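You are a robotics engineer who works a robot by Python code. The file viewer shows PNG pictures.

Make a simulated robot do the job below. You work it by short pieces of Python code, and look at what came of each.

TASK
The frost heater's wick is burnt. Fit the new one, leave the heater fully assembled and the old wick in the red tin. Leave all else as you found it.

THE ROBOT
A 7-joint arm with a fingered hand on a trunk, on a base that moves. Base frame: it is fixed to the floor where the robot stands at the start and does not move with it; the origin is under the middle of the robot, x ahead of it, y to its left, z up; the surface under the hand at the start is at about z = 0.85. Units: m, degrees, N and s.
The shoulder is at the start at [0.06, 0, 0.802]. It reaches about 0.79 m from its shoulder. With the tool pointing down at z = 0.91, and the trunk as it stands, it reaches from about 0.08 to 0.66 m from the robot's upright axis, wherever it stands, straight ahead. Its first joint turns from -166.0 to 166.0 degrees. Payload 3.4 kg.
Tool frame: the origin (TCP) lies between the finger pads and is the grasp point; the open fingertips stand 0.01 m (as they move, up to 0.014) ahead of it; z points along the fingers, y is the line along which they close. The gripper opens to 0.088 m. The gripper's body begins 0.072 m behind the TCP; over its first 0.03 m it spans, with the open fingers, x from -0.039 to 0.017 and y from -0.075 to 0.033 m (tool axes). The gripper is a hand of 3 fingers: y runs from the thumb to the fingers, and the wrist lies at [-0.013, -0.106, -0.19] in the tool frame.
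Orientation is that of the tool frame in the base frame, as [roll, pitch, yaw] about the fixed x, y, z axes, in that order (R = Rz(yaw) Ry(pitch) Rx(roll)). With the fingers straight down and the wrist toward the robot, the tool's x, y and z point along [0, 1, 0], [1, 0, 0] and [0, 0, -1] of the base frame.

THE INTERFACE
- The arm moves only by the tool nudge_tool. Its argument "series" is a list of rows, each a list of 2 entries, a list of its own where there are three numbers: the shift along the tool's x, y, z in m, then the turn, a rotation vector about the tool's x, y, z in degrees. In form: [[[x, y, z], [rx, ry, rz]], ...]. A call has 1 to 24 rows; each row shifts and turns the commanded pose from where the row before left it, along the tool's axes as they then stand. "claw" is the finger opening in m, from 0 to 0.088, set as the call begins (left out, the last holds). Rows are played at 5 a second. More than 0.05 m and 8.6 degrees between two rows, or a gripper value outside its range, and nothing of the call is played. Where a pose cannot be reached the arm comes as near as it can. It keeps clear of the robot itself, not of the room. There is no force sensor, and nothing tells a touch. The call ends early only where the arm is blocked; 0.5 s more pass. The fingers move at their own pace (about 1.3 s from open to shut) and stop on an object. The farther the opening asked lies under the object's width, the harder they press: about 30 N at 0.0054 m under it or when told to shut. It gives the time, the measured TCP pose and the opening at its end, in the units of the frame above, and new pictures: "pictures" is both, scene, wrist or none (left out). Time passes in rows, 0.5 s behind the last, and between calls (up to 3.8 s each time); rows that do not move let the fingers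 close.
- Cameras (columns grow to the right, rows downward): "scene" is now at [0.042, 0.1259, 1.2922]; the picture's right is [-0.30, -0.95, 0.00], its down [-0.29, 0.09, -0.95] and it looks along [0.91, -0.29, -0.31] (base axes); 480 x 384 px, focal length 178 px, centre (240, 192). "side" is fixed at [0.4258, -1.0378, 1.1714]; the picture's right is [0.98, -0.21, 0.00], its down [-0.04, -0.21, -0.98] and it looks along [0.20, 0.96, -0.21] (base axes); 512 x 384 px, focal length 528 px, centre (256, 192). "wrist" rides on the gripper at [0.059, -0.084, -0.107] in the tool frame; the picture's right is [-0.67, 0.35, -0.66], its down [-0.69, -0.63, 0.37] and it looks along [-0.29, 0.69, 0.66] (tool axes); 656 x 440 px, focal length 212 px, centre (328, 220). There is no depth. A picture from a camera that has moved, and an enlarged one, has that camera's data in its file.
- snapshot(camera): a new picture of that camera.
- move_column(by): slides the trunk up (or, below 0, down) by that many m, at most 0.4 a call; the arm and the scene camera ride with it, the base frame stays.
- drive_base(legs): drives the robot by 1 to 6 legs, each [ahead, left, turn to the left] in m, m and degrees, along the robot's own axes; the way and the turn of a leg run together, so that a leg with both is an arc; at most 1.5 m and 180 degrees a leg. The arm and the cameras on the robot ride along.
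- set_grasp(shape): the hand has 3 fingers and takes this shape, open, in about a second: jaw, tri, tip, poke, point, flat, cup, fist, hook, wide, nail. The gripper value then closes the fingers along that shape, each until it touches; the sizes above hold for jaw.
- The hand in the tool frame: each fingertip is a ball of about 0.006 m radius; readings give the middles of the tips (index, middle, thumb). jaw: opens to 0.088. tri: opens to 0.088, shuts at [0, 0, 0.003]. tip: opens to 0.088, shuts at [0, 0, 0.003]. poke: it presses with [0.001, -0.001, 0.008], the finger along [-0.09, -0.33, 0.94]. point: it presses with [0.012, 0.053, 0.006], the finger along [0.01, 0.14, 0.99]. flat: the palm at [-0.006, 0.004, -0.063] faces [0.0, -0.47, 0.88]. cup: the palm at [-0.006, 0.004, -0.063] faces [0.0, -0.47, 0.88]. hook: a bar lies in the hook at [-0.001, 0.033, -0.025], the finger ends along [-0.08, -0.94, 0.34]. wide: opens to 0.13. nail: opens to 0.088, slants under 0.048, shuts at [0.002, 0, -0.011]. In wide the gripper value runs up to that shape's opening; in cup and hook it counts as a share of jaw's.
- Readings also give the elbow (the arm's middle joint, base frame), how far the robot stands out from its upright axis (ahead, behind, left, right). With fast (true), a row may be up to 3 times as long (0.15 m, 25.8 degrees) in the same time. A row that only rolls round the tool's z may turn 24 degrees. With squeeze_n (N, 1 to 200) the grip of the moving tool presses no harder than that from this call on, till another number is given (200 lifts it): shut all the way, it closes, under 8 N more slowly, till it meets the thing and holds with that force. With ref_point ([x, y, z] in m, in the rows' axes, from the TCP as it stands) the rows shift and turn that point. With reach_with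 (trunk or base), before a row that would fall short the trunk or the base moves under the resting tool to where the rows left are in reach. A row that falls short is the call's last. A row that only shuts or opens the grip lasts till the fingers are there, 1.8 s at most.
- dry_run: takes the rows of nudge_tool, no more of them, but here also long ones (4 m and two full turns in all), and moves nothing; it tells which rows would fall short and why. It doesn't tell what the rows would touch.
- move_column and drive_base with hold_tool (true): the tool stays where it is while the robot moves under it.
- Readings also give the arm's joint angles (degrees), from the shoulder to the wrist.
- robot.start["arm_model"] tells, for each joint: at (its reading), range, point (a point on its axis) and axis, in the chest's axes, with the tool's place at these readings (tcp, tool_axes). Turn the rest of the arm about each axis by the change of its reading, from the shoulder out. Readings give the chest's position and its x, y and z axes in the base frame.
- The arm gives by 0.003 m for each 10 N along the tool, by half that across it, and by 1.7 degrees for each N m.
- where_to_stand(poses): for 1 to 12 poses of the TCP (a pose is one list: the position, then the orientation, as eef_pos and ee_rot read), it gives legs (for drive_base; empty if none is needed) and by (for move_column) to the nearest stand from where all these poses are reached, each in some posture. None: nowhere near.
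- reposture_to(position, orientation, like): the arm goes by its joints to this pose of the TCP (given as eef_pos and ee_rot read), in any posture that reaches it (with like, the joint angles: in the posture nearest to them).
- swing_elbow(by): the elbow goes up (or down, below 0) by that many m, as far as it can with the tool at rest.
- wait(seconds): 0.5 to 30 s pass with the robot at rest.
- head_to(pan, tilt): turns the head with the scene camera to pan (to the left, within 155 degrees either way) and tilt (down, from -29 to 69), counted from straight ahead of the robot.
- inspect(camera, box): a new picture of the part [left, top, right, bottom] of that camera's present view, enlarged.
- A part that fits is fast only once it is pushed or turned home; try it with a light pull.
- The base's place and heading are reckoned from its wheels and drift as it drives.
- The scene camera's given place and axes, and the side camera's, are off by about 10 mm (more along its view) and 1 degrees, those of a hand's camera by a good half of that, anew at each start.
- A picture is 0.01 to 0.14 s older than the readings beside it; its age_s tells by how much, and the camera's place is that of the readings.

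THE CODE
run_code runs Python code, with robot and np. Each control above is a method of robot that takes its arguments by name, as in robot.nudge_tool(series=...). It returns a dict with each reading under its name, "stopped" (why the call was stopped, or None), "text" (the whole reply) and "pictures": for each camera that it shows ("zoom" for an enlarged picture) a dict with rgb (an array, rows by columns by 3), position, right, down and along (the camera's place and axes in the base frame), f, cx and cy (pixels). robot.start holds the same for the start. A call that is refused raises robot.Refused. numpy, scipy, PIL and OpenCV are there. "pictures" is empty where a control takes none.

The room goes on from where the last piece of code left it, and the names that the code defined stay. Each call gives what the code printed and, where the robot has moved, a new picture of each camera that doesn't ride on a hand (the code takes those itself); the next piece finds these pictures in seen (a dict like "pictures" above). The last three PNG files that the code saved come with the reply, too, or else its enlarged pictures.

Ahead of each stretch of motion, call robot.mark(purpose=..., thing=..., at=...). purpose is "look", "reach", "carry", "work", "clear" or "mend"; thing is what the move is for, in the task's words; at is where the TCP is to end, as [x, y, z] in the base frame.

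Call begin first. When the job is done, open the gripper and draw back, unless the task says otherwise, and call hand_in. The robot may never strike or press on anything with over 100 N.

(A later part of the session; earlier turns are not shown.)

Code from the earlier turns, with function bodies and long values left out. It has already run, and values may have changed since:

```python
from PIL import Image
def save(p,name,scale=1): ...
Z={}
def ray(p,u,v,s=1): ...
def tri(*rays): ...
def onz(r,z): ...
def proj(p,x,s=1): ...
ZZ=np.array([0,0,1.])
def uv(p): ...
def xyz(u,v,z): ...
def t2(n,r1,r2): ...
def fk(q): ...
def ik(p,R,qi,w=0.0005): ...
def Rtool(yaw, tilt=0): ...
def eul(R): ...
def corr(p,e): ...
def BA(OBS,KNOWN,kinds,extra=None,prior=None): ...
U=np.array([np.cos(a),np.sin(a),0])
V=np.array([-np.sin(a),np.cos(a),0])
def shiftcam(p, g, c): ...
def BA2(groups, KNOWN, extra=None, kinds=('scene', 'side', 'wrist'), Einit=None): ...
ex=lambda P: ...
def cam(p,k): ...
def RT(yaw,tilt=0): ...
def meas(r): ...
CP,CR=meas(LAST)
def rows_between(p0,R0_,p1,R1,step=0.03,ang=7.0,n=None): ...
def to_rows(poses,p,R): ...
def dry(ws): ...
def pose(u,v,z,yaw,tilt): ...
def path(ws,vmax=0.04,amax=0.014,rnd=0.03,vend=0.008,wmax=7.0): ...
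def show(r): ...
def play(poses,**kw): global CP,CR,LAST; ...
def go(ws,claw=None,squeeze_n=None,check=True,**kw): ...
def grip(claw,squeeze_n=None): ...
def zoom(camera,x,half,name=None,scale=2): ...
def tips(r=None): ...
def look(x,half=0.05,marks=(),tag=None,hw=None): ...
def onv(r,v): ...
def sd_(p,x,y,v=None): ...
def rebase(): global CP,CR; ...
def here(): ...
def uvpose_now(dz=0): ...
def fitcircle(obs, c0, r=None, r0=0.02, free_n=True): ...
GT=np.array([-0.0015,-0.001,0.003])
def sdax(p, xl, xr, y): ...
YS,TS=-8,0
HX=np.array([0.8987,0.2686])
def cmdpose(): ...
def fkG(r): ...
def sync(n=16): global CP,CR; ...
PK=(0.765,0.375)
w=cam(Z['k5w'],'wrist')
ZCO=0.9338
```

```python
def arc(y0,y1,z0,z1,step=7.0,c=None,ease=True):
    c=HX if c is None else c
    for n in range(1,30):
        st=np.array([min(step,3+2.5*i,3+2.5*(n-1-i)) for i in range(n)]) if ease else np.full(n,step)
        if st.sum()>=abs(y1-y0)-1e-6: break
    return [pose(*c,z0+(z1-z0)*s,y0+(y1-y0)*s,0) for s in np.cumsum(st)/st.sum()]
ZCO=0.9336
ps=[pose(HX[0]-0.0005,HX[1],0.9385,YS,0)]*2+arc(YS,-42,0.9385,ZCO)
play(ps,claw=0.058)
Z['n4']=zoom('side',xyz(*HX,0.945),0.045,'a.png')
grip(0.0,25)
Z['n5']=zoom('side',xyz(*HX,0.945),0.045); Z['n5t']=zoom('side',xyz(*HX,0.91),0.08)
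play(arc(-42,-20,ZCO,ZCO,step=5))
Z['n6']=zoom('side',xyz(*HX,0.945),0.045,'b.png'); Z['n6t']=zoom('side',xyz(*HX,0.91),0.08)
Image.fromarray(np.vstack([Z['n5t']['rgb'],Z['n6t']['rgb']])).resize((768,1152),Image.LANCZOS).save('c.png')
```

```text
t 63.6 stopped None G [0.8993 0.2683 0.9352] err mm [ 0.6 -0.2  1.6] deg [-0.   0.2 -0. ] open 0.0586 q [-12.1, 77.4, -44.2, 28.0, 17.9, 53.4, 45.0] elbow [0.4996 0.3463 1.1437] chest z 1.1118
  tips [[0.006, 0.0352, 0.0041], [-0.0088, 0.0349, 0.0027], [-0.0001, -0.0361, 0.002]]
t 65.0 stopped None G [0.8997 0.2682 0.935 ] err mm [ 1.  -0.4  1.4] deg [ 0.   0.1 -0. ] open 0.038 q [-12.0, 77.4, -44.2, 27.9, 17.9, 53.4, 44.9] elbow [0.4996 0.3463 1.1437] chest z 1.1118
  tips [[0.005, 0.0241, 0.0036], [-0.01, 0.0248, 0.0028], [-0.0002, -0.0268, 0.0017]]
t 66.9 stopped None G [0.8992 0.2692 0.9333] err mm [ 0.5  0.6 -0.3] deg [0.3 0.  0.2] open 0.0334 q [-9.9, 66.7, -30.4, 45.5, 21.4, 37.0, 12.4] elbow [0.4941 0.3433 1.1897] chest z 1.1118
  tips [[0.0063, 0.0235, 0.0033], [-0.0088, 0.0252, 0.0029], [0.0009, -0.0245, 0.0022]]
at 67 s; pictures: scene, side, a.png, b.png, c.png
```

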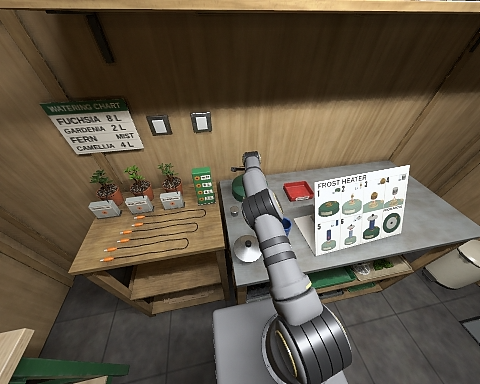

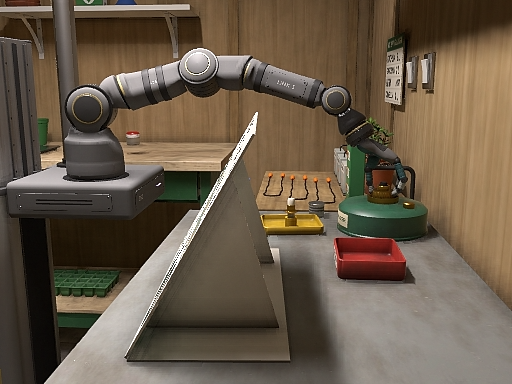

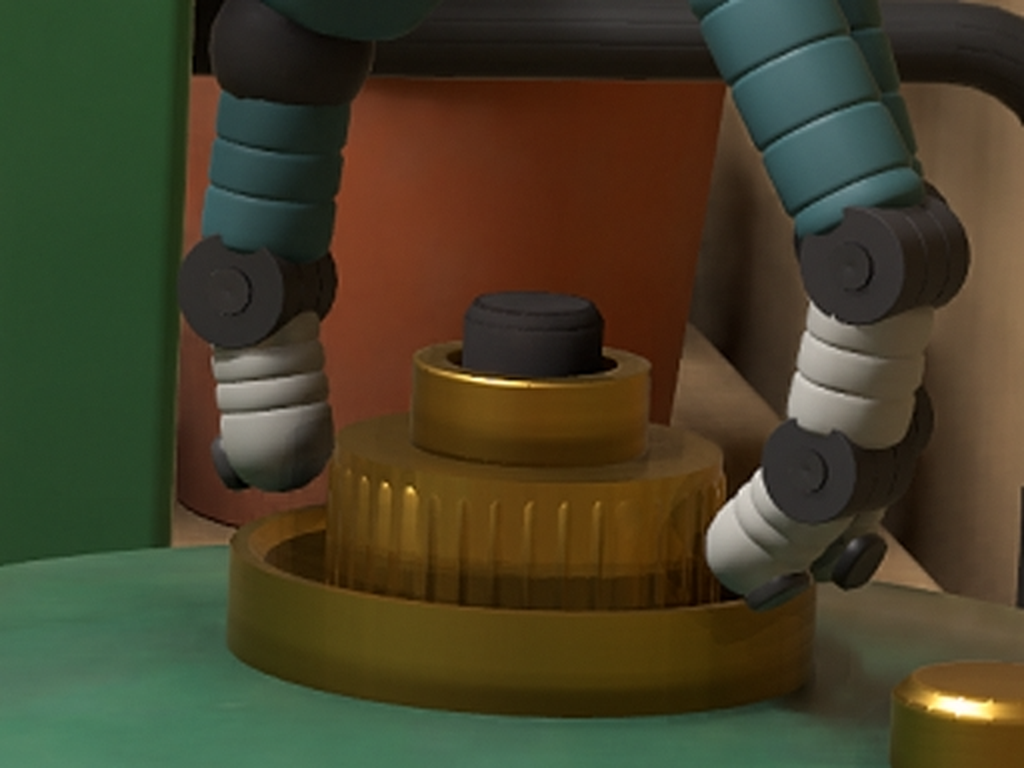

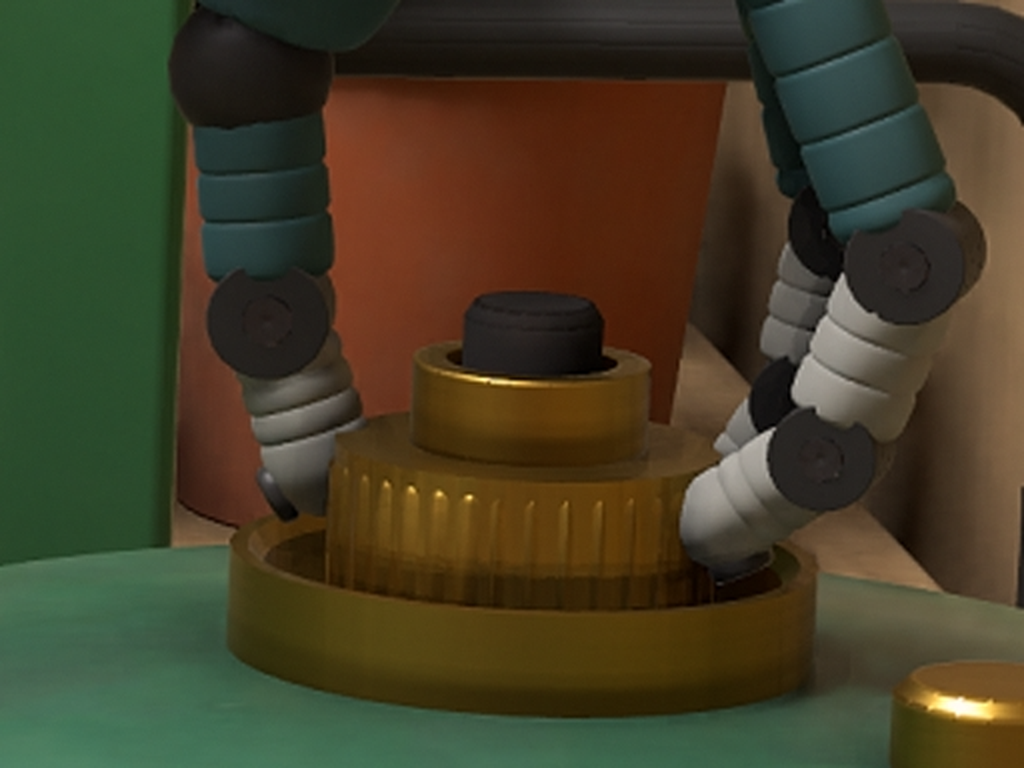

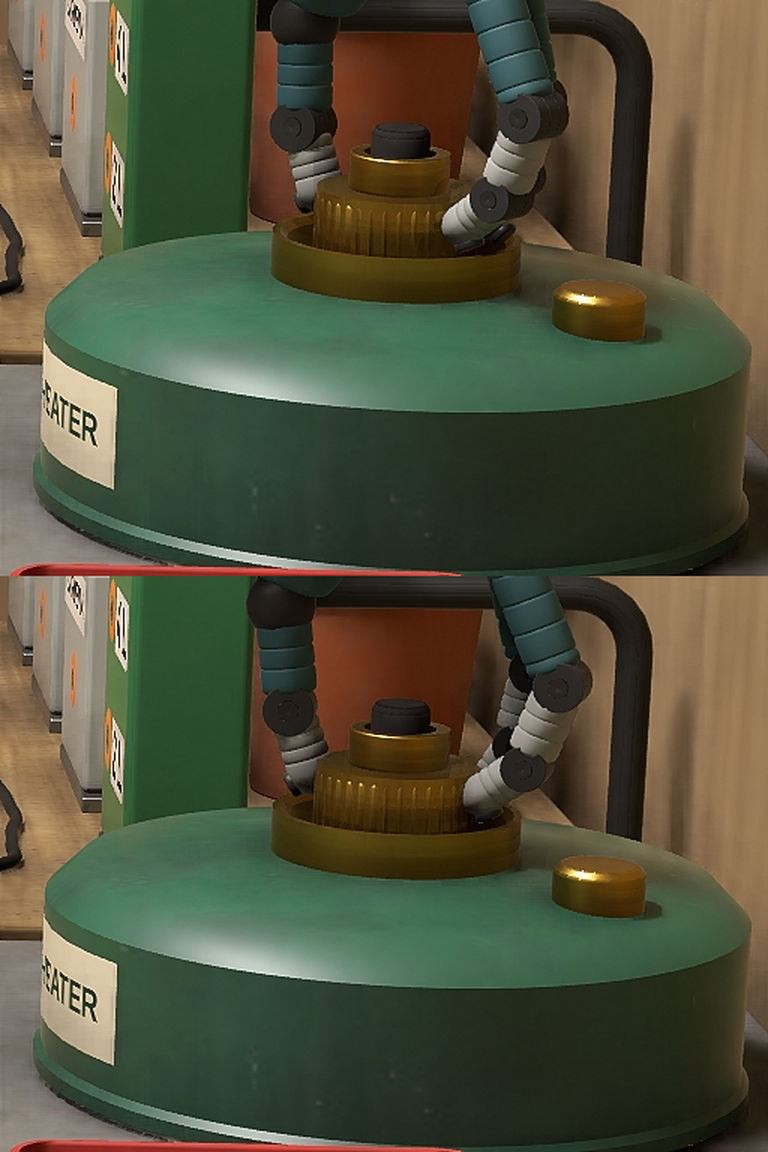

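```python
play(arc(-20,2,ZCO,ZCO+0.0012,step=5))
Z['n7']=zoom('side',xyz(*HX,0.945),0.045,'a.png'); Z['n7t']=zoom('side',xyz(*HX,0.91),0.08)
def diff(a,b,box): 
    l,t,r_,b_=box; return float(np.abs(a['rgb'][t:b_,l:r_].astype(float)-b['rgb'][t:b_,l:r_]).mean())
print(diff(Z['n5t'],Z['n6t'],(360,180,440,235)),diff(Z['n5t'],Z['n7t'],(360,180,440,235)))
Image.fromarray(np.vstack([Z[k]['rgb'][165:310,150:380] for k in ('n4','n5','n6','n7')])).resize((690,1740),Image.LANCZOS).save('b.png')
```

```text
t 68.5 stopped None G [0.8991 0.269  0.9335] err mm [ 0.4  0.4 -1.3] deg [ 0.2  0.1 -0.1] open 0.0334 q [1.3, 64.6, -12.6, 44.7, 24.9, 36.2, -20.4] elbow [0.4948 0.2999 1.1924] chest z 1.1118
  tips [[0.0062, 0.0226, 0.0037], [-0.0088, 0.0252, 0.0029], [-0.0004, -0.0248, 0.0011]]
3.78530303030303 7.120378787878788
at 69 s; pictures: scene, side, a.png, b.png
```

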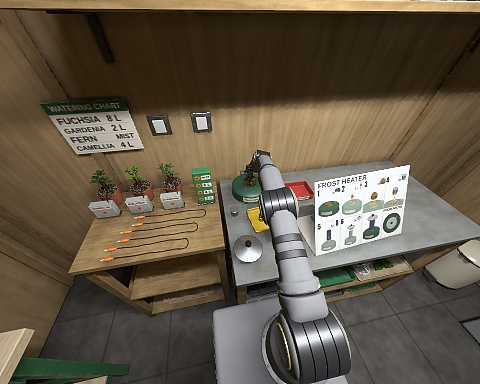

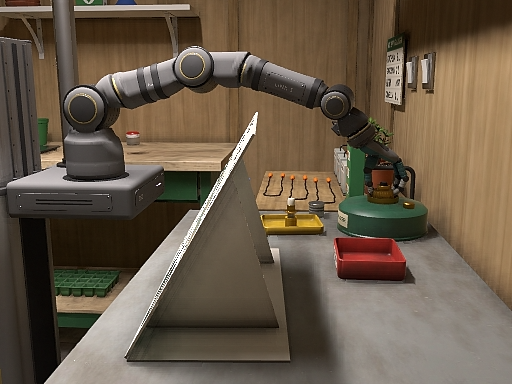

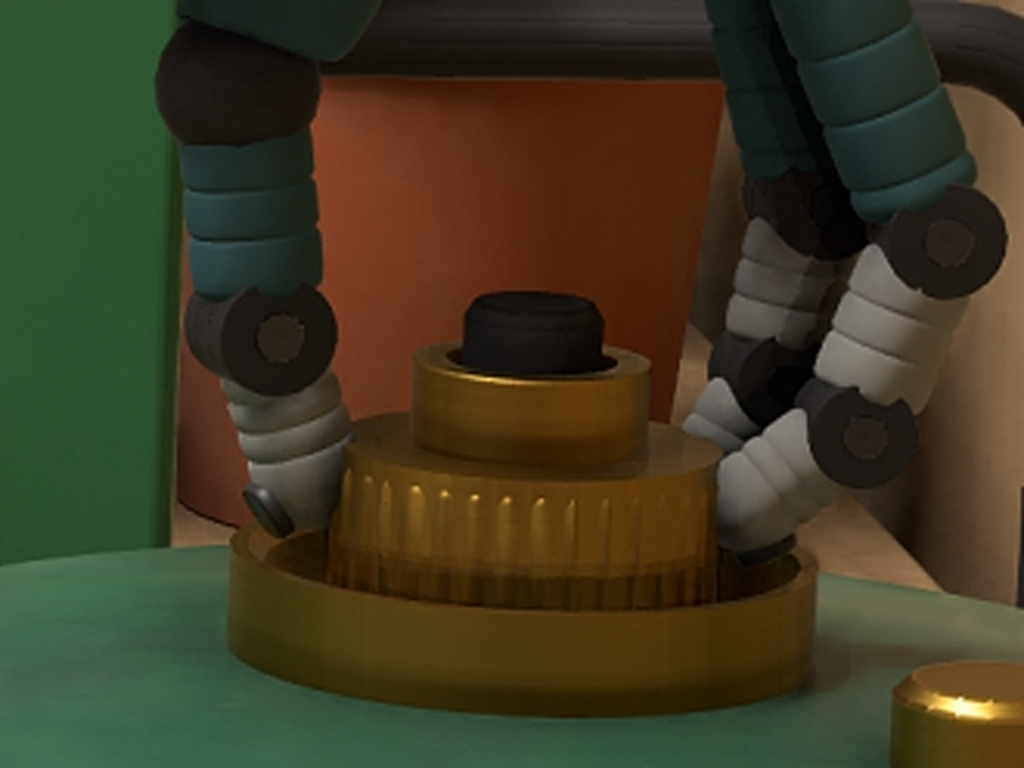

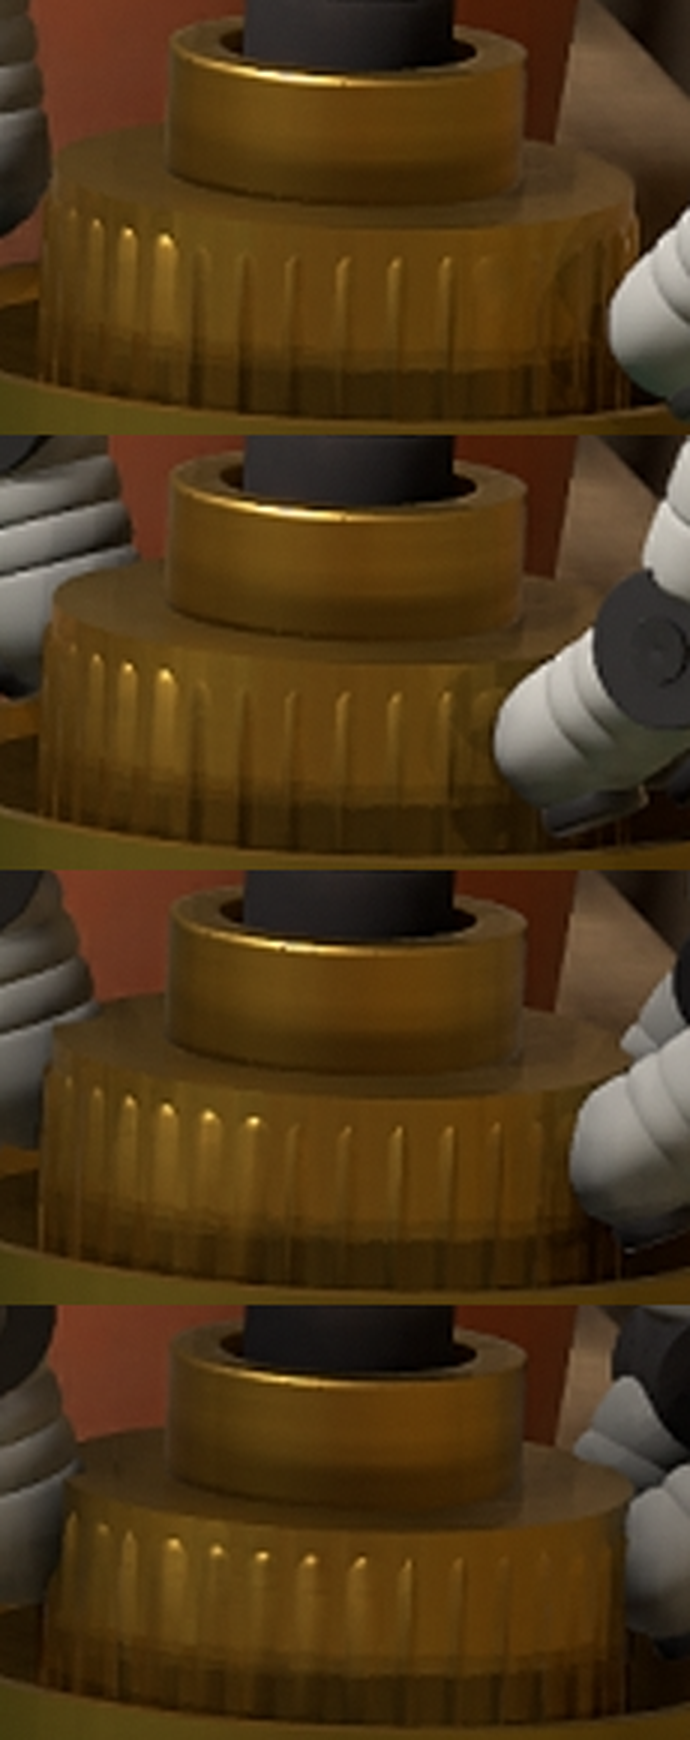

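```python
play(arc(2,23,ZCO+0.0012,ZCO+0.002,step=5))
Z['n8']=zoom('side',xyz(*HX,0.945),0.045,'a.png'); Z['n8t']=zoom('side',xyz(*HX,0.91),0.08)
def neckrise(p,ref='n4'):
    # vertical shift of the neck's lit upper edge against the first picture, mm
    def prof(q):
        g=q['rgb'][165:245,225:300].astype(float); return (g[...,0]-g[...,2]).mean(1)
    a=np.gradient(prof(Z[ref])); b=np.gradient(prof(p)); xs=np.arange(len(a)); sh=np.arange(-25,5,0.05)
    sc=[np.dot(np.interp(xs[12:40]+s,xs,b),a[12:40]) for s in sh]
    return -sh[int(np.argmax(sc))]*1.15/p['f']*1000
print([round(neckrise(Z[k]),2) for k in ('n4','n5','n6','n7','n8')])
Image.fromarray(np.vstack([Z[k]['rgb'][150:310,150:380] for k in ('n4','n7','n8')])).resize((690,1440),Image.LANCZOS).save('b.png')
Image.fromarray(np.vstack([Z['n5t']['rgb'],Z['n8t']['rgb']])).resize((768,1152),Image.LANCZOS).save('c.png')
```

```text
t 70.1 stopped None G [0.899  0.2688 0.9336] err mm [ 0.3  0.2 -2. ] deg [-0.1  0.2 -0. ] open 0.0338 q [9.5, 73.9, -1.4, 26.6, 26.4, 50.1, -44.2] elbow [0.4996 0.2726 1.1514] chest z 1.1118
  tips [[0.0044, 0.0233, 0.0037], [-0.0102, 0.0238, 0.0027], [0.0017, -0.0258, 0.0016]]
[np.float64(-0.0), np.float64(-0.0), np.float64(-0.0), np.float64(0.23), np.float64(-0.0)]
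at 70 s; pictures: scene, side, a.png, b.png, c.png
```

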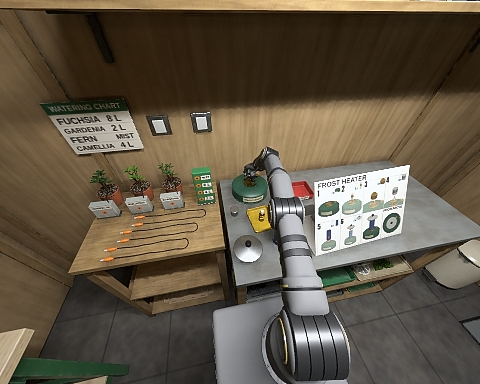

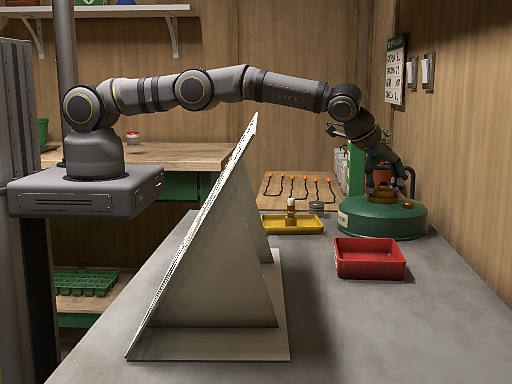

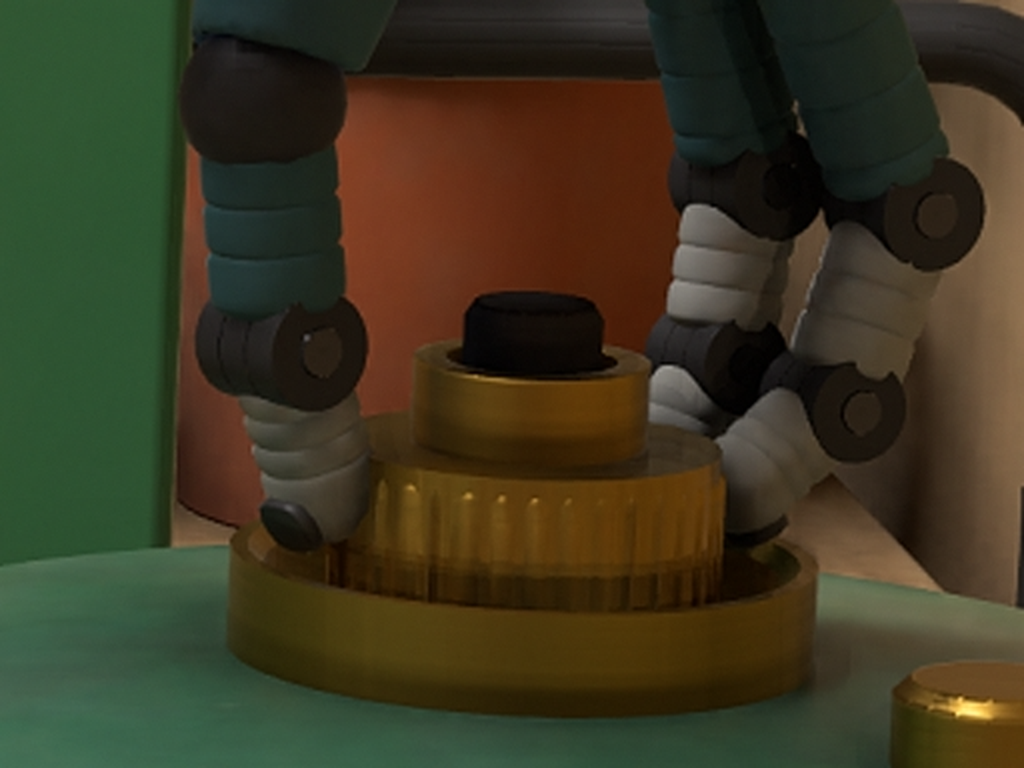

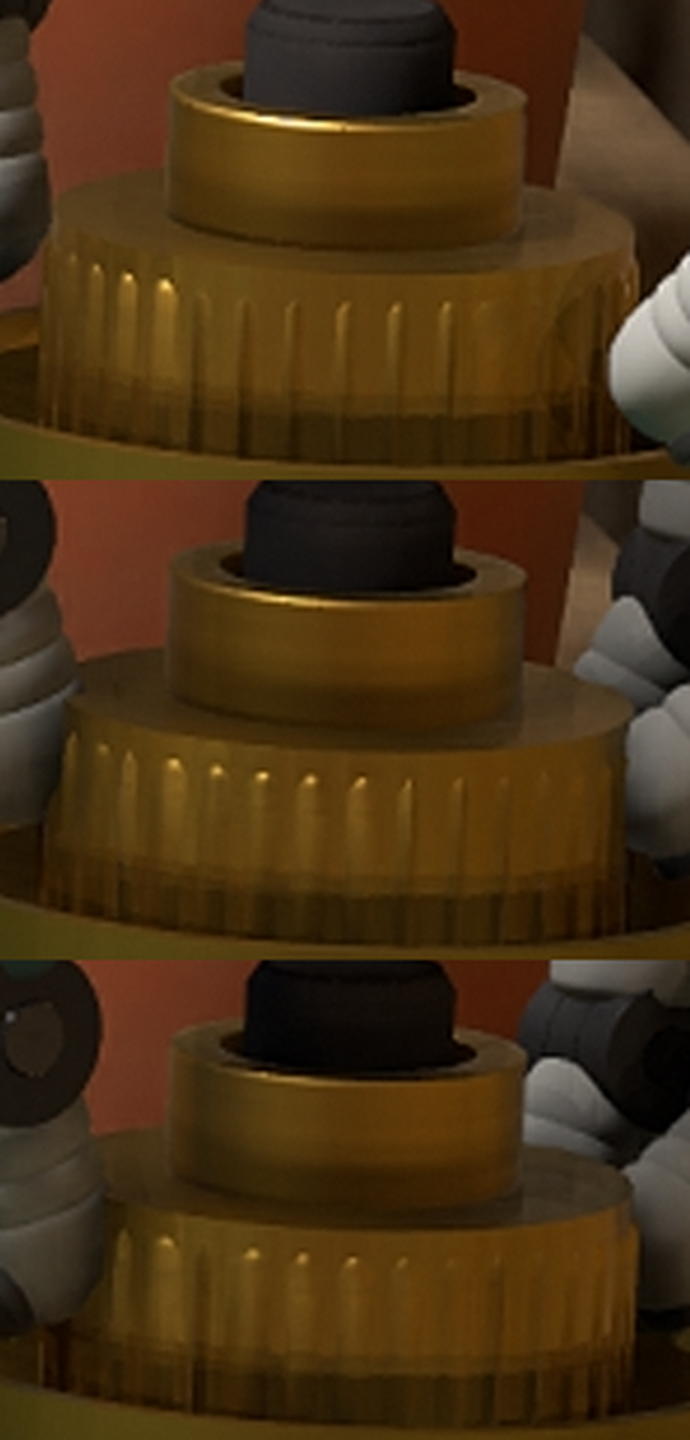

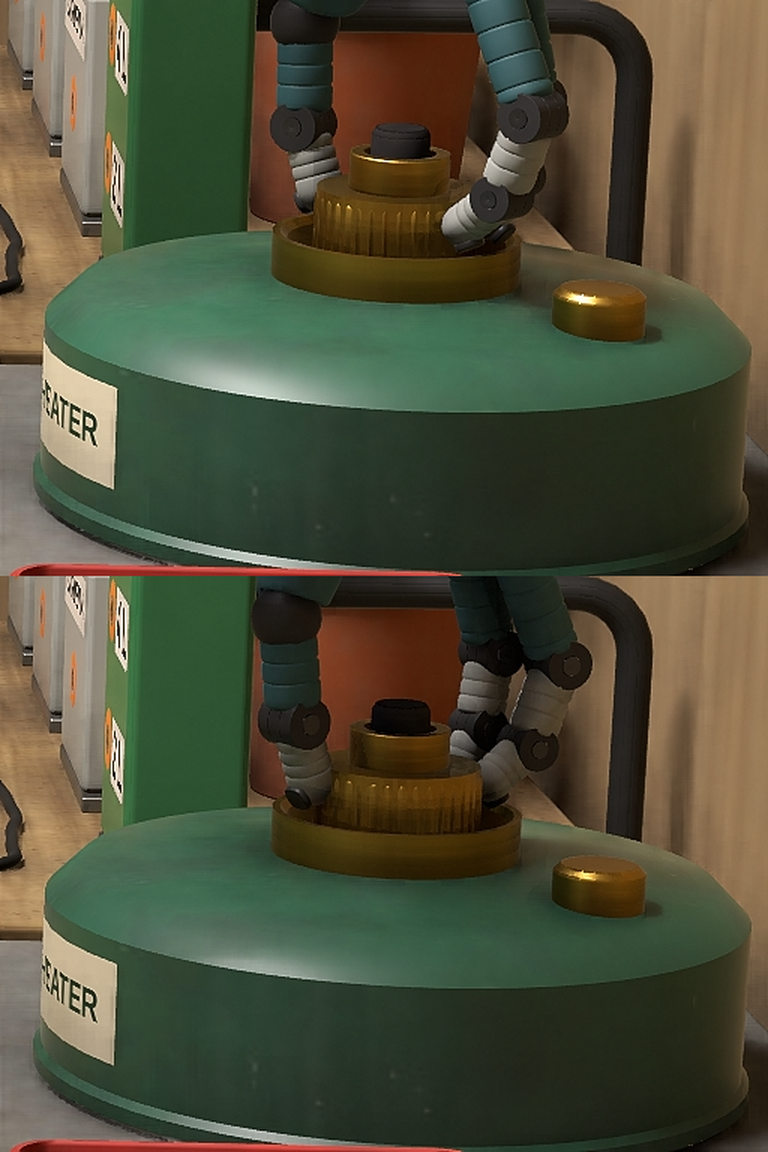

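```python
YA,YB=-43,24
def arc(y0,y1,z0,z1,step=8.4,c=None,zfast=False):
    c=HX if c is None else c
    for n in range(1,30):
        st=np.array([min(step,4+3*i,4+3*(n-1-i)) for i in range(n)])
        if st.sum()>=abs(y1-y0)-1e-6: break
    return [pose(*c,z0+(z1-z0)*(min(1,2*s) if zfast else s),y0+(y1-y0)*s,0) for s in np.cumsum(st)/st.sum()]
def yawnow(): 
    y=CR[:,1]; return float(np.degrees(np.arctan2(y@V,y@U)))
def znow(): return float((CP+CR@GT)[2])
def edge_y(p,cols=(240,290),rows=(205,250)):
    g=p['rgb'][rows[0]:rows[1],cols[0]:cols[1]].astype(float).sum(2).mean(1); return g
TURN=[65.0]; RISE=0.0003
def unscrew(tag):
    global RISE
    zg=ZCO-0.0004+RISE
    play([(CP,CR)]+arc(yawnow(),YA,znow(),zg,zfast=True),claw=0.055)
    grip(0.0,20)
    play(arc(YA,YB,zg,zg+0.0028))
    TURN.append(YB-YA); RISE+=0.0003
    Z[tag]=zoom('side',xyz(*HX,0.945),0.045,'a.png')
unscrew('u2')
Image.fromarray(np.vstack([Z[k]['rgb'][130:310,150:380] for k in ('n4','n8','u2')])).resize((690,1620),Image.LANCZOS).save('b.png')
```

```text
t 73.8 stopped None G [0.8999 0.2674 0.9331] err mm [ 1.2 -1.2 -0.4] deg [ 0.3  0.1 -0.1] open 0.0549 q [-11.1, 77.9, -42.4, 26.1, 15.6, 54.6, 46.9] elbow [0.5043 0.3421 1.1435] chest z 1.1118
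  tips [[0.0052, 0.0332, 0.0045], [-0.0095, 0.0339, 0.0026], [0.0006, -0.0349, 0.0016]]
t 75.2 stopped None G [0.8999 0.2671 0.9327] err mm [ 1.2 -1.5 -0.8] deg [ 0.4 -0.   0.1] open 0.0367 q [-11.1, 77.8, -42.4, 26.2, 15.6, 54.5, 46.7] elbow [0.5043 0.3421 1.1435] chest z 1.1118
  tips [[0.0049, 0.0244, 0.0025], [-0.0091, 0.0247, 0.004], [0.0004, -0.025, 0.0023]]
t 77.8 stopped None G [0.9007 0.2682 0.9339] err mm [ 2.  -0.4 -2.4] deg [0.2 0.  0. ] open 0.0327 q [9.1, 75.4, -4.2, 24.4, 30.3, 51.7, -45.9] elbow [0.5037 0.2695 1.1492] chest z 1.1144
  tips [[0.0047, 0.022, 0.0027], [-0.0087, 0.0238, 0.0034], [-0.0004, -0.025, 0.0031]]
at 78 s; pictures: scene, side, a.png, b.png
```

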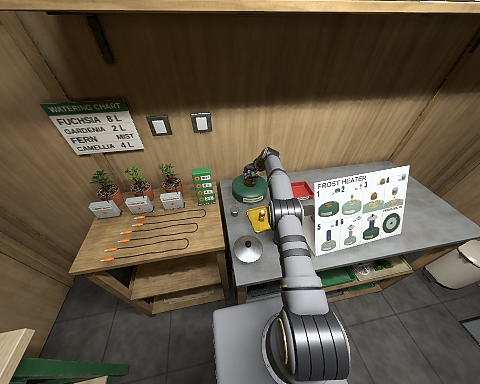

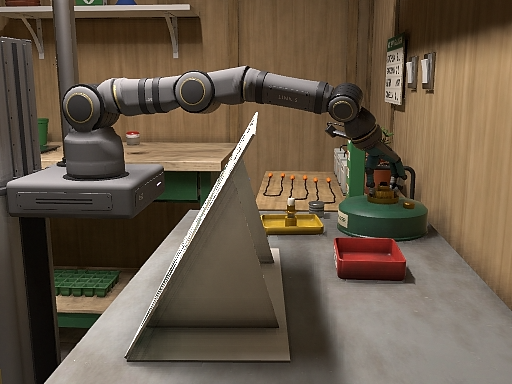

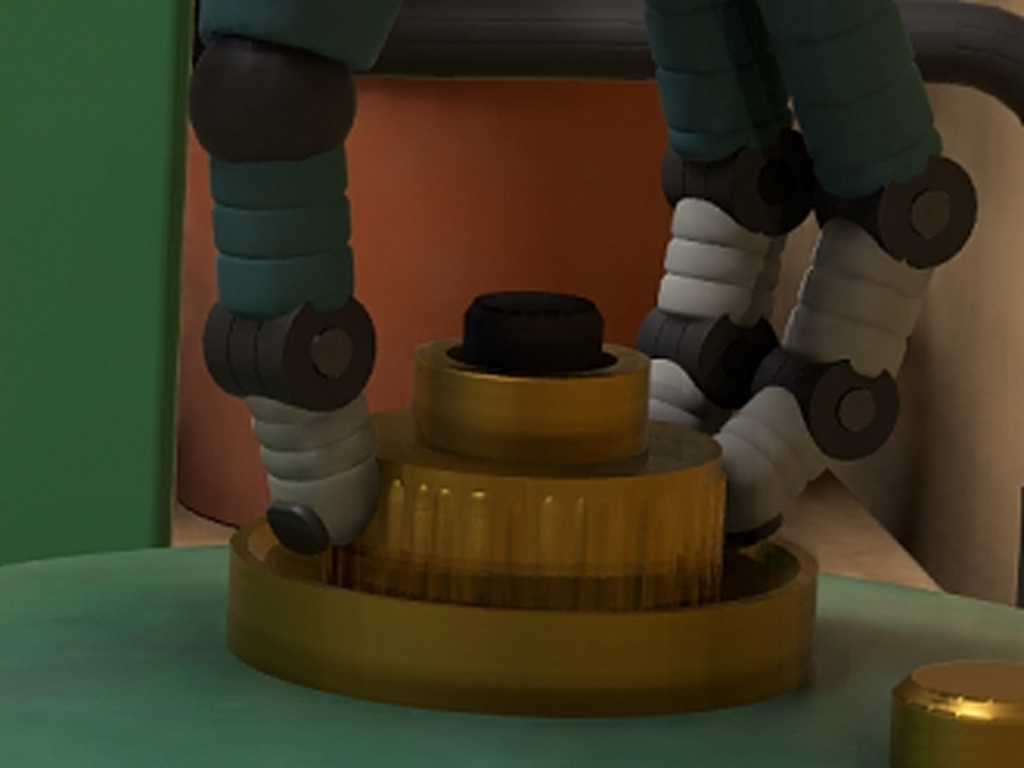

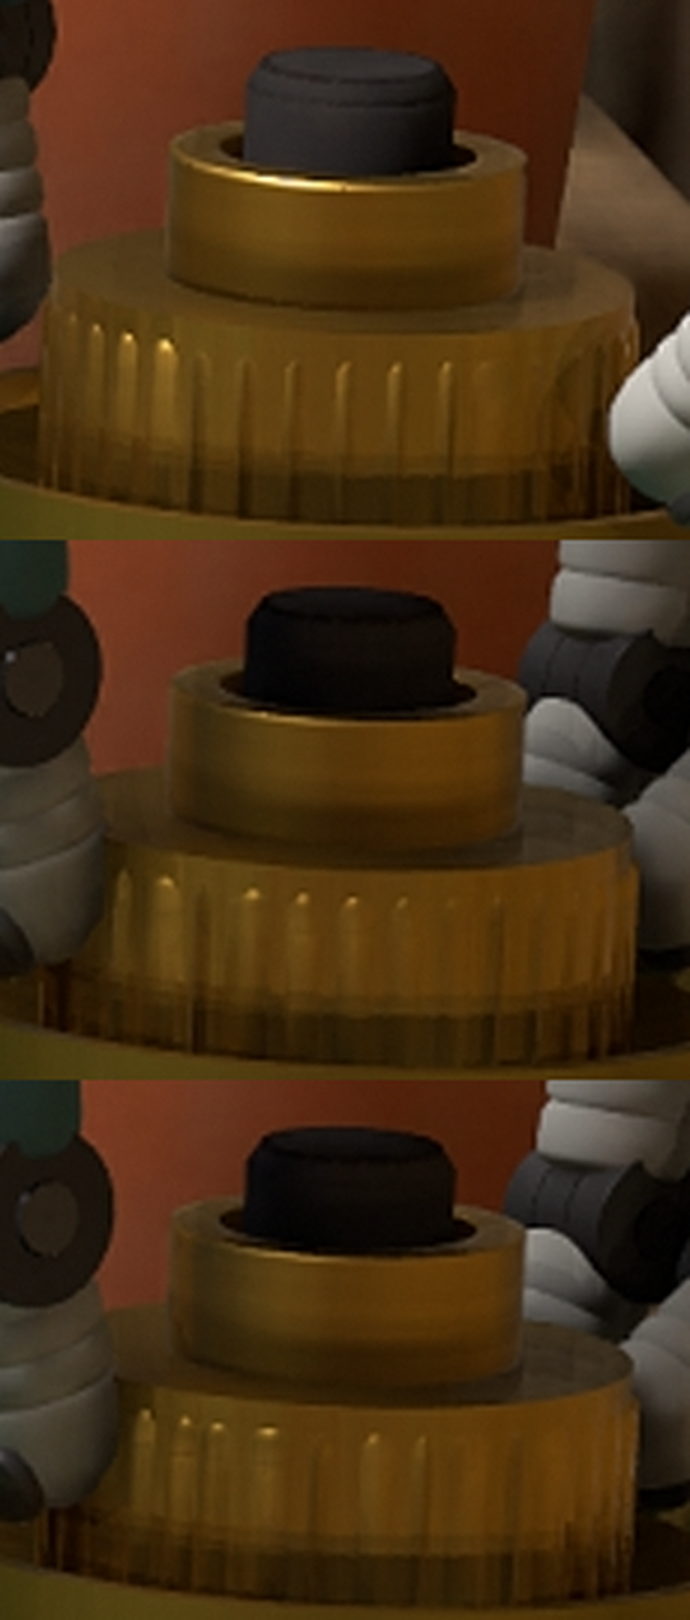

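```python
def rise(p,ref='n4'):
    # top edge of the collar's neck against the red pot behind it
    def edge(q):
        g=q['rgb'].astype(float); out=[]
        for c in range(212,226):
            col=g[120:190,c]; h=col[:,1]/(col[:,0]+1)
            lo=np.median(h[:8]); idx=np.where(h>lo+0.09)[0]
            if len(idx) and idx[0]>0:
                i=idx[0]; out.append(i-1+(lo+0.09-h[i-1])/(h[i]-h[i-1]))
        return np.mean(out)
    return round(float((edge(Z[ref])-edge(p))*1.15/p['f']*1000),2)
print([rise(Z[k]) for k in ('n4','n5','n6','n7','n8','u2')])
unscrew('u3'); print(rise(Z['u3']),sum(TURN))
```

```text
[0.0, -0.0, 0.07, 0.14, 0.25, 0.49]
t 81.4 stopped None G [0.9005 0.2705 0.9353] err mm [1.9 1.9 1.5] deg [ 0.2  0.  -0.1] open 0.0549 q [-11.7, 78.5, -45.3, 26.1, 18.7, 54.7, 46.3] elbow [0.5031 0.3466 1.141 ] chest z 1.1144
  tips [[0.0056, 0.0331, 0.0026], [-0.0084, 0.0336, 0.0041], [-0.0002, -0.0343, 0.0031]]
t 82.9 stopped None G [0.8997 0.2685 0.934 ] err mm [ 1.  -0.1  0.2] deg [0.2 0.1 0.1] open 0.0347 q [-12.0, 78.2, -45.2, 26.9, 18.7, 54.3, 46.1] elbow [0.5048 0.3449 1.1449] chest z 1.1144
  tips [[0.0047, 0.0246, 0.0032], [-0.0098, 0.0239, 0.0035], [0.0001, -0.0247, 0.0034]]
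t 85.5 stopped None G [0.899  0.269  0.9342] err mm [ 0.3  0.4 -2.4] deg [-0.2  0.2 -0.1] open 0.0324 q [9.4, 75.4, -2.1, 24.2, 27.4, 51.5, -45.0] elbow [0.5039 0.2736 1.1462] chest z 1.1144
  tips [[0.0053, 0.0221, 0.0031], [-0.0111, 0.0231, 0.0037], [0.0001, -0.0258, 0.0024]]
0.77 199.0
at 86 s; pictures: scene, side, a.png
```

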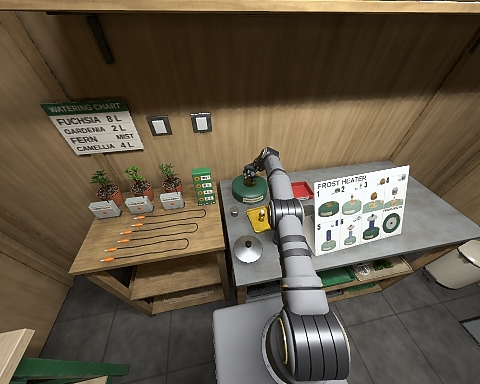

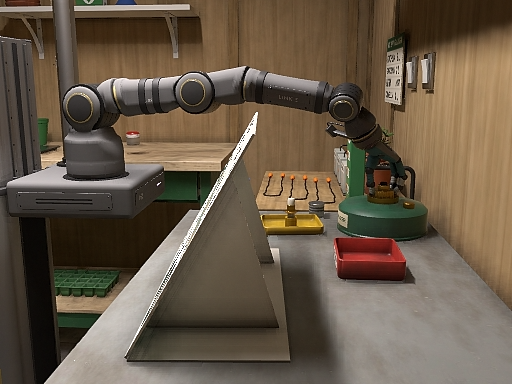

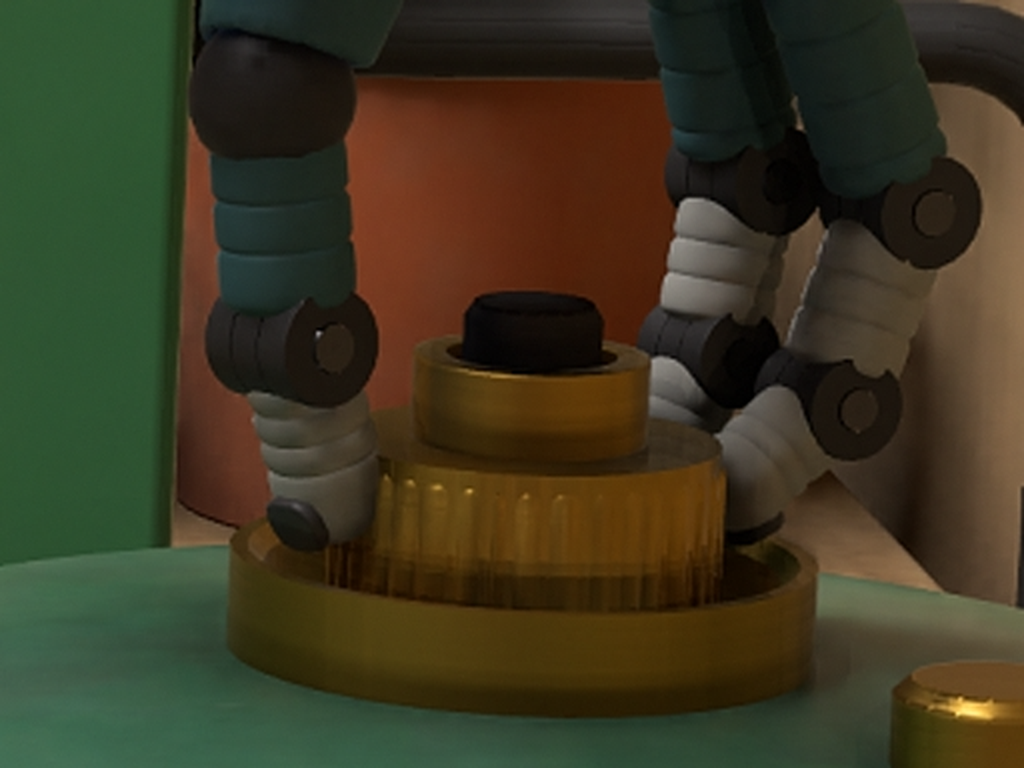

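```python
RS=[0.77]
for i in range(4,7):
    unscrew('u%d'%i); RS.append(rise(Z['u%d'%i])); print('RISE',RS[-1],sum(TURN))
    if not 0.12<RS[-1]-RS[-2]<0.6: break
```

```text
t 89.1 stopped None G [0.8991 0.27   0.9346] err mm [0.4 1.4 0.5] deg [0.2 0.  0.1] open 0.0559 q [-11.5, 77.9, -43.1, 26.6, 16.4, 54.4, 46.5] elbow [0.504  0.3443 1.1413] chest z 1.1144
  tips [[0.0052, 0.0335, 0.0029], [-0.0094, 0.0334, 0.0042], [-0.0007, -0.0343, 0.003]]
t 90.8 stopped None G [0.8984 0.2702 0.9346] err mm [-0.2  1.6  0.5] deg [0.3 0.2 0.2] open 0.0342 q [-11.5, 77.9, -43.0, 26.6, 16.4, 54.3, 46.4] elbow [0.5051 0.3422 1.1435] chest z 1.1144
  tips [[0.0045, 0.0238, 0.0025], [-0.0096, 0.0238, 0.0042], [0.0004, -0.025, 0.0032]]
t 93.3 stopped None G [0.9005 0.2687 0.9348] err mm [ 1.8  0.1 -2.1] deg [-0.   0.1  0.1] open 0.0325 q [9.3, 75.0, -3.0, 24.1, 28.5, 52.0, -45.1] elbow [0.4997 0.2705 1.1444] chest z 1.11
  tips [[0.004, 0.0228, 0.0033], [-0.0101, 0.0227, 0.003], [-0.0004, -0.0263, 0.0018]]
RISE 1.04 266.0
t 96.9 stopped None G [0.899  0.2697 0.9346] err mm [0.3 1.1 0.2] deg [0.2 0.  0. ] open 0.0545 q [-11.3, 77.8, -43.7, 25.9, 17.0, 55.1, 46.3] elbow [0.5048 0.3453 1.1405] chest z 1.1098
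  tips [[0.0055, 0.0322, 0.0029], [-0.0092, 0.0343, 0.0024], [0.0001, -0.0344, 0.0025]]
t 98.6 stopped None G [0.8991 0.27   0.9341] err mm [ 0.4  1.4 -0.3] deg [ 0.2 -0.1  0.1] open 0.0334 q [-11.7, 77.5, -43.6, 26.7, 17.0, 54.7, 46.2] elbow [0.504  0.3466 1.142 ] chest z 1.1098
  tips [[0.005, 0.0242, 0.0028], [-0.0095, 0.025, 0.0033], [0.002, -0.024, 0.0018]]
t 101.1 stopped None G [0.8996 0.2697 0.935 ] err mm [ 0.9  1.1 -2.2] deg [0.1 0.2 0.1] open 0.0312 q [9.7, 76.2, -1.0, 21.6, 25.9, 53.1, -44.1] elbow [0.5005 0.2698 1.1376] chest z 1.1098
  tips [[0.0067, 0.0212, 0.0039], [-0.0095, 0.0227, 0.0031], [0.0001, -0.0267, 0.0031]]
RISE 1.29 333.0
t 104.7 stopped None G [0.8982 0.2709 0.9337] err mm [-0.5  2.2 -1. ] deg [ 0.2 -0.1  0. ] open 0.0566 q [-12.3, 77.8, -45.2, 27.4, 18.6, 54.1, 46.0] elbow [0.5023 0.346  1.141 ] chest z 1.1114
  tips [[0.0054, 0.0338, 0.0045], [-0.0089, 0.0344, 0.0032], [-0.0003, -0.0338, 0.0026]]
t 106.5 stopped None G [0.9    0.2707 0.934 ] err mm [ 1.3  2.1 -0.7] deg [ 0.1 -0.1  0.1] open 0.033 q [-12.0, 78.0, -45.1, 26.9, 18.6, 54.3, 46.0] elbow [0.5025 0.3449 1.1428] chest z 1.1114
  tips [[0.0061, 0.023, 0.0041], [-0.0085, 0.0254, 0.0031], [0.0004, -0.0235, 0.0028]]
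t 109.0 stopped None G [0.8984 0.2685 0.935 ] err mm [-0.3 -0.1 -2.5] deg [ 0.2  0.  -0.1] open 0.03 q [9.5, 75.7, -2.2, 23.2, 27.8, 52.1, -44.8] elbow [0.5022 0.2719 1.1448] chest z 1.1114
  tips [[0.0062, 0.0209, 0.0043], [-0.0101, 0.0229, 0.0042], [0.0013, -0.0256, 0.0026]]
RISE 1.6 400.0
at 109 s; pictures: scene, side, a.png
```

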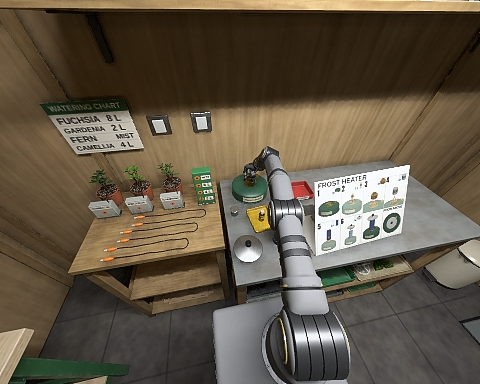

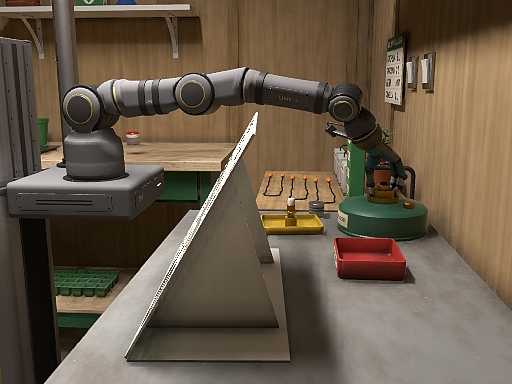

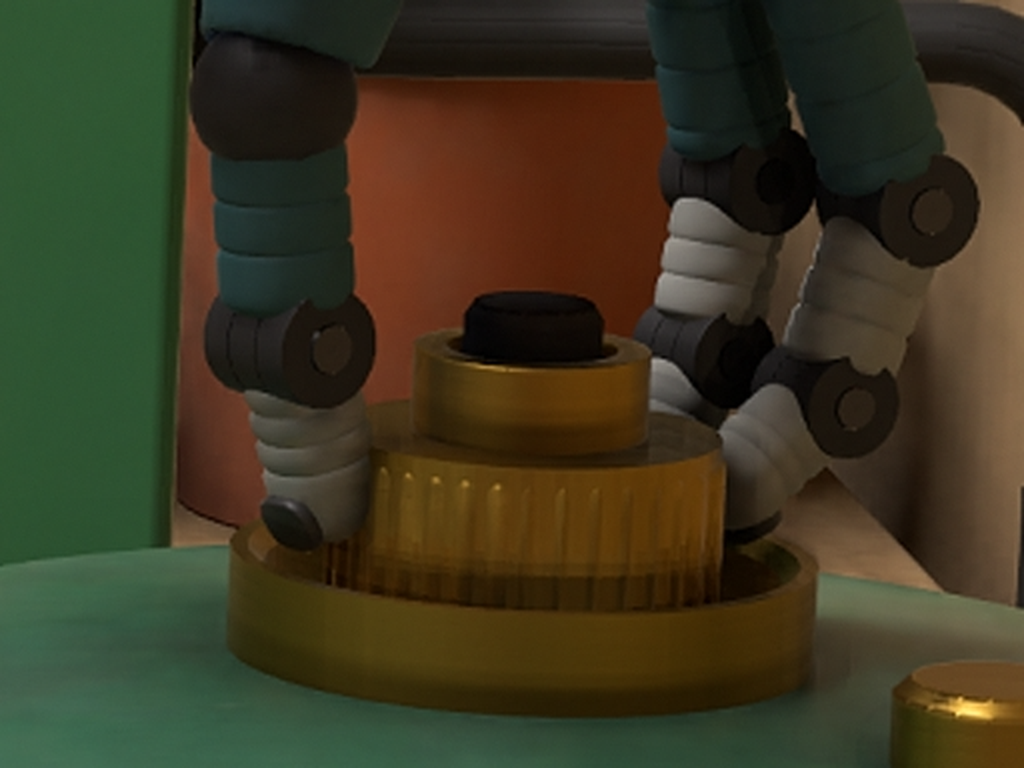

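```python
for i in range(7,11):
    unscrew('u%d'%i); RS.append(rise(Z['u%d'%i])); print('RISE',RS[-1],sum(TURN))
    if not 0.12<RS[-1]-RS[-2]<0.55: break
```

```text
t 112.6 stopped None G [0.8994 0.2716 0.935 ] err mm [ 0.7  3.  -0. ] deg [ 0.2 -0.3  0.1] open 0.0557 q [-11.6, 77.7, -43.2, 26.5, 16.5, 54.4, 46.6] elbow [0.5016 0.3439 1.141 ] chest z 1.1114
  tips [[0.0049, 0.0331, 0.004], [-0.0105, 0.0339, 0.0032], [0.0002, -0.0348, 0.0035]]
t 114.5 stopped None G [0.8999 0.2714 0.9346] err mm [ 1.2  2.8 -0.4] deg [ 0.3 -0.1  0.3] open 0.0346 q [-11.5, 77.7, -43.1, 26.5, 16.5, 54.4, 46.4] elbow [0.5016 0.3439 1.141 ] chest z 1.1114
  tips [[0.0043, 0.0225, 0.003], [-0.0096, 0.026, 0.0022], [0.0, -0.0237, 0.003]]
t 117.1 stopped None G [0.8993 0.2696 0.9357] err mm [ 0.7  1.  -2.1] deg [0.2 0.3 0.1] open 0.0326 q [9.1, 76.7, -4.2, 21.2, 29.4, 53.4, -44.6] elbow [0.4988 0.2721 1.1379] chest z 1.1113
  tips [[0.0055, 0.0223, 0.0033], [-0.0087, 0.0235, 0.003], [0.0012, -0.0257, 0.0034]]
RISE 1.83 467.0
t 120.7 stopped None G [0.8993 0.2697 0.9339] err mm [ 0.6  1.1 -1.4] deg [-0.2  0.1 -0.1] open 0.055 q [-11.0, 78.8, -44.7, 24.3, 17.6, 55.7, 46.8] elbow [0.5043 0.3419 1.1393] chest z 1.1113
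  tips [[0.0048, 0.0332, 0.0033], [-0.0106, 0.0339, 0.0033], [0.0003, -0.035, 0.0025]]
t 122.4 stopped None G [0.8995 0.2697 0.9336] err mm [ 0.9  1.1 -1.7] deg [-0.1  0.2 -0. ] open 0.0339 q [-11.0, 78.8, -44.7, 24.3, 17.7, 55.7, 46.6] elbow [0.5043 0.3419 1.1393] chest z 1.1113
  tips [[0.006, 0.0232, 0.0035], [-0.0097, 0.0241, 0.0034], [-0.0007, -0.0256, 0.0019]]
t 125.1 stopped None G [0.9004 0.2694 0.936 ] err mm [ 1.8  0.8 -2.1] deg [-0.   0.3 -0.1] open 0.0323 q [9.4, 76.5, -2.0, 21.4, 26.8, 53.1, -43.9] elbow [0.502  0.2735 1.1375] chest z 1.1113
  tips [[0.0042, 0.0202, 0.0032], [-0.0098, 0.0233, 0.0028], [0.0012, -0.0254, 0.003]]
RISE 2.1 534.0
t 128.7 stopped None G [0.9002 0.2717 0.9347] err mm [ 1.5  3.1 -0.9] deg [-0.2  0.2  0. ] open 0.0567 q [-11.4, 77.9, -42.8, 25.7, 15.6, 55.0, 47.0] elbow [0.5033 0.3422 1.1447] chest z 1.1113
  tips [[0.0042, 0.0336, 0.0022], [-0.0094, 0.0333, 0.0038], [0.0001, -0.0344, 0.0026]]
t 130.4 stopped None G [0.8994 0.2715 0.934 ] err mm [ 0.7  2.9 -1.6] deg [-0.1  0.2  0.1] open 0.0373 q [-11.4, 77.9, -42.8, 25.8, 15.6, 54.9, 46.9] elbow [0.5033 0.3422 1.1447] chest z 1.1113
  tips [[0.0058, 0.0237, 0.0031], [-0.0101, 0.0266, 0.0035], [0.0008, -0.024, 0.0022]]
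t 133.0 stopped None G [0.8994 0.2706 0.9361] err mm [ 0.7  2.  -2.3] deg [-0.1  0.3 -0. ] open 0.0315 q [8.7, 76.4, -5.2, 22.0, 30.3, 52.9, -44.9] elbow [0.5019 0.2727 1.1404] chest z 1.1135
  tips [[0.005, 0.0224, 0.0035], [-0.0092, 0.0241, 0.0032], [0.0011, -0.0255, 0.0025]]
RISE 2.19 601.0
at 133 s; pictures: scene, side, a.png
```

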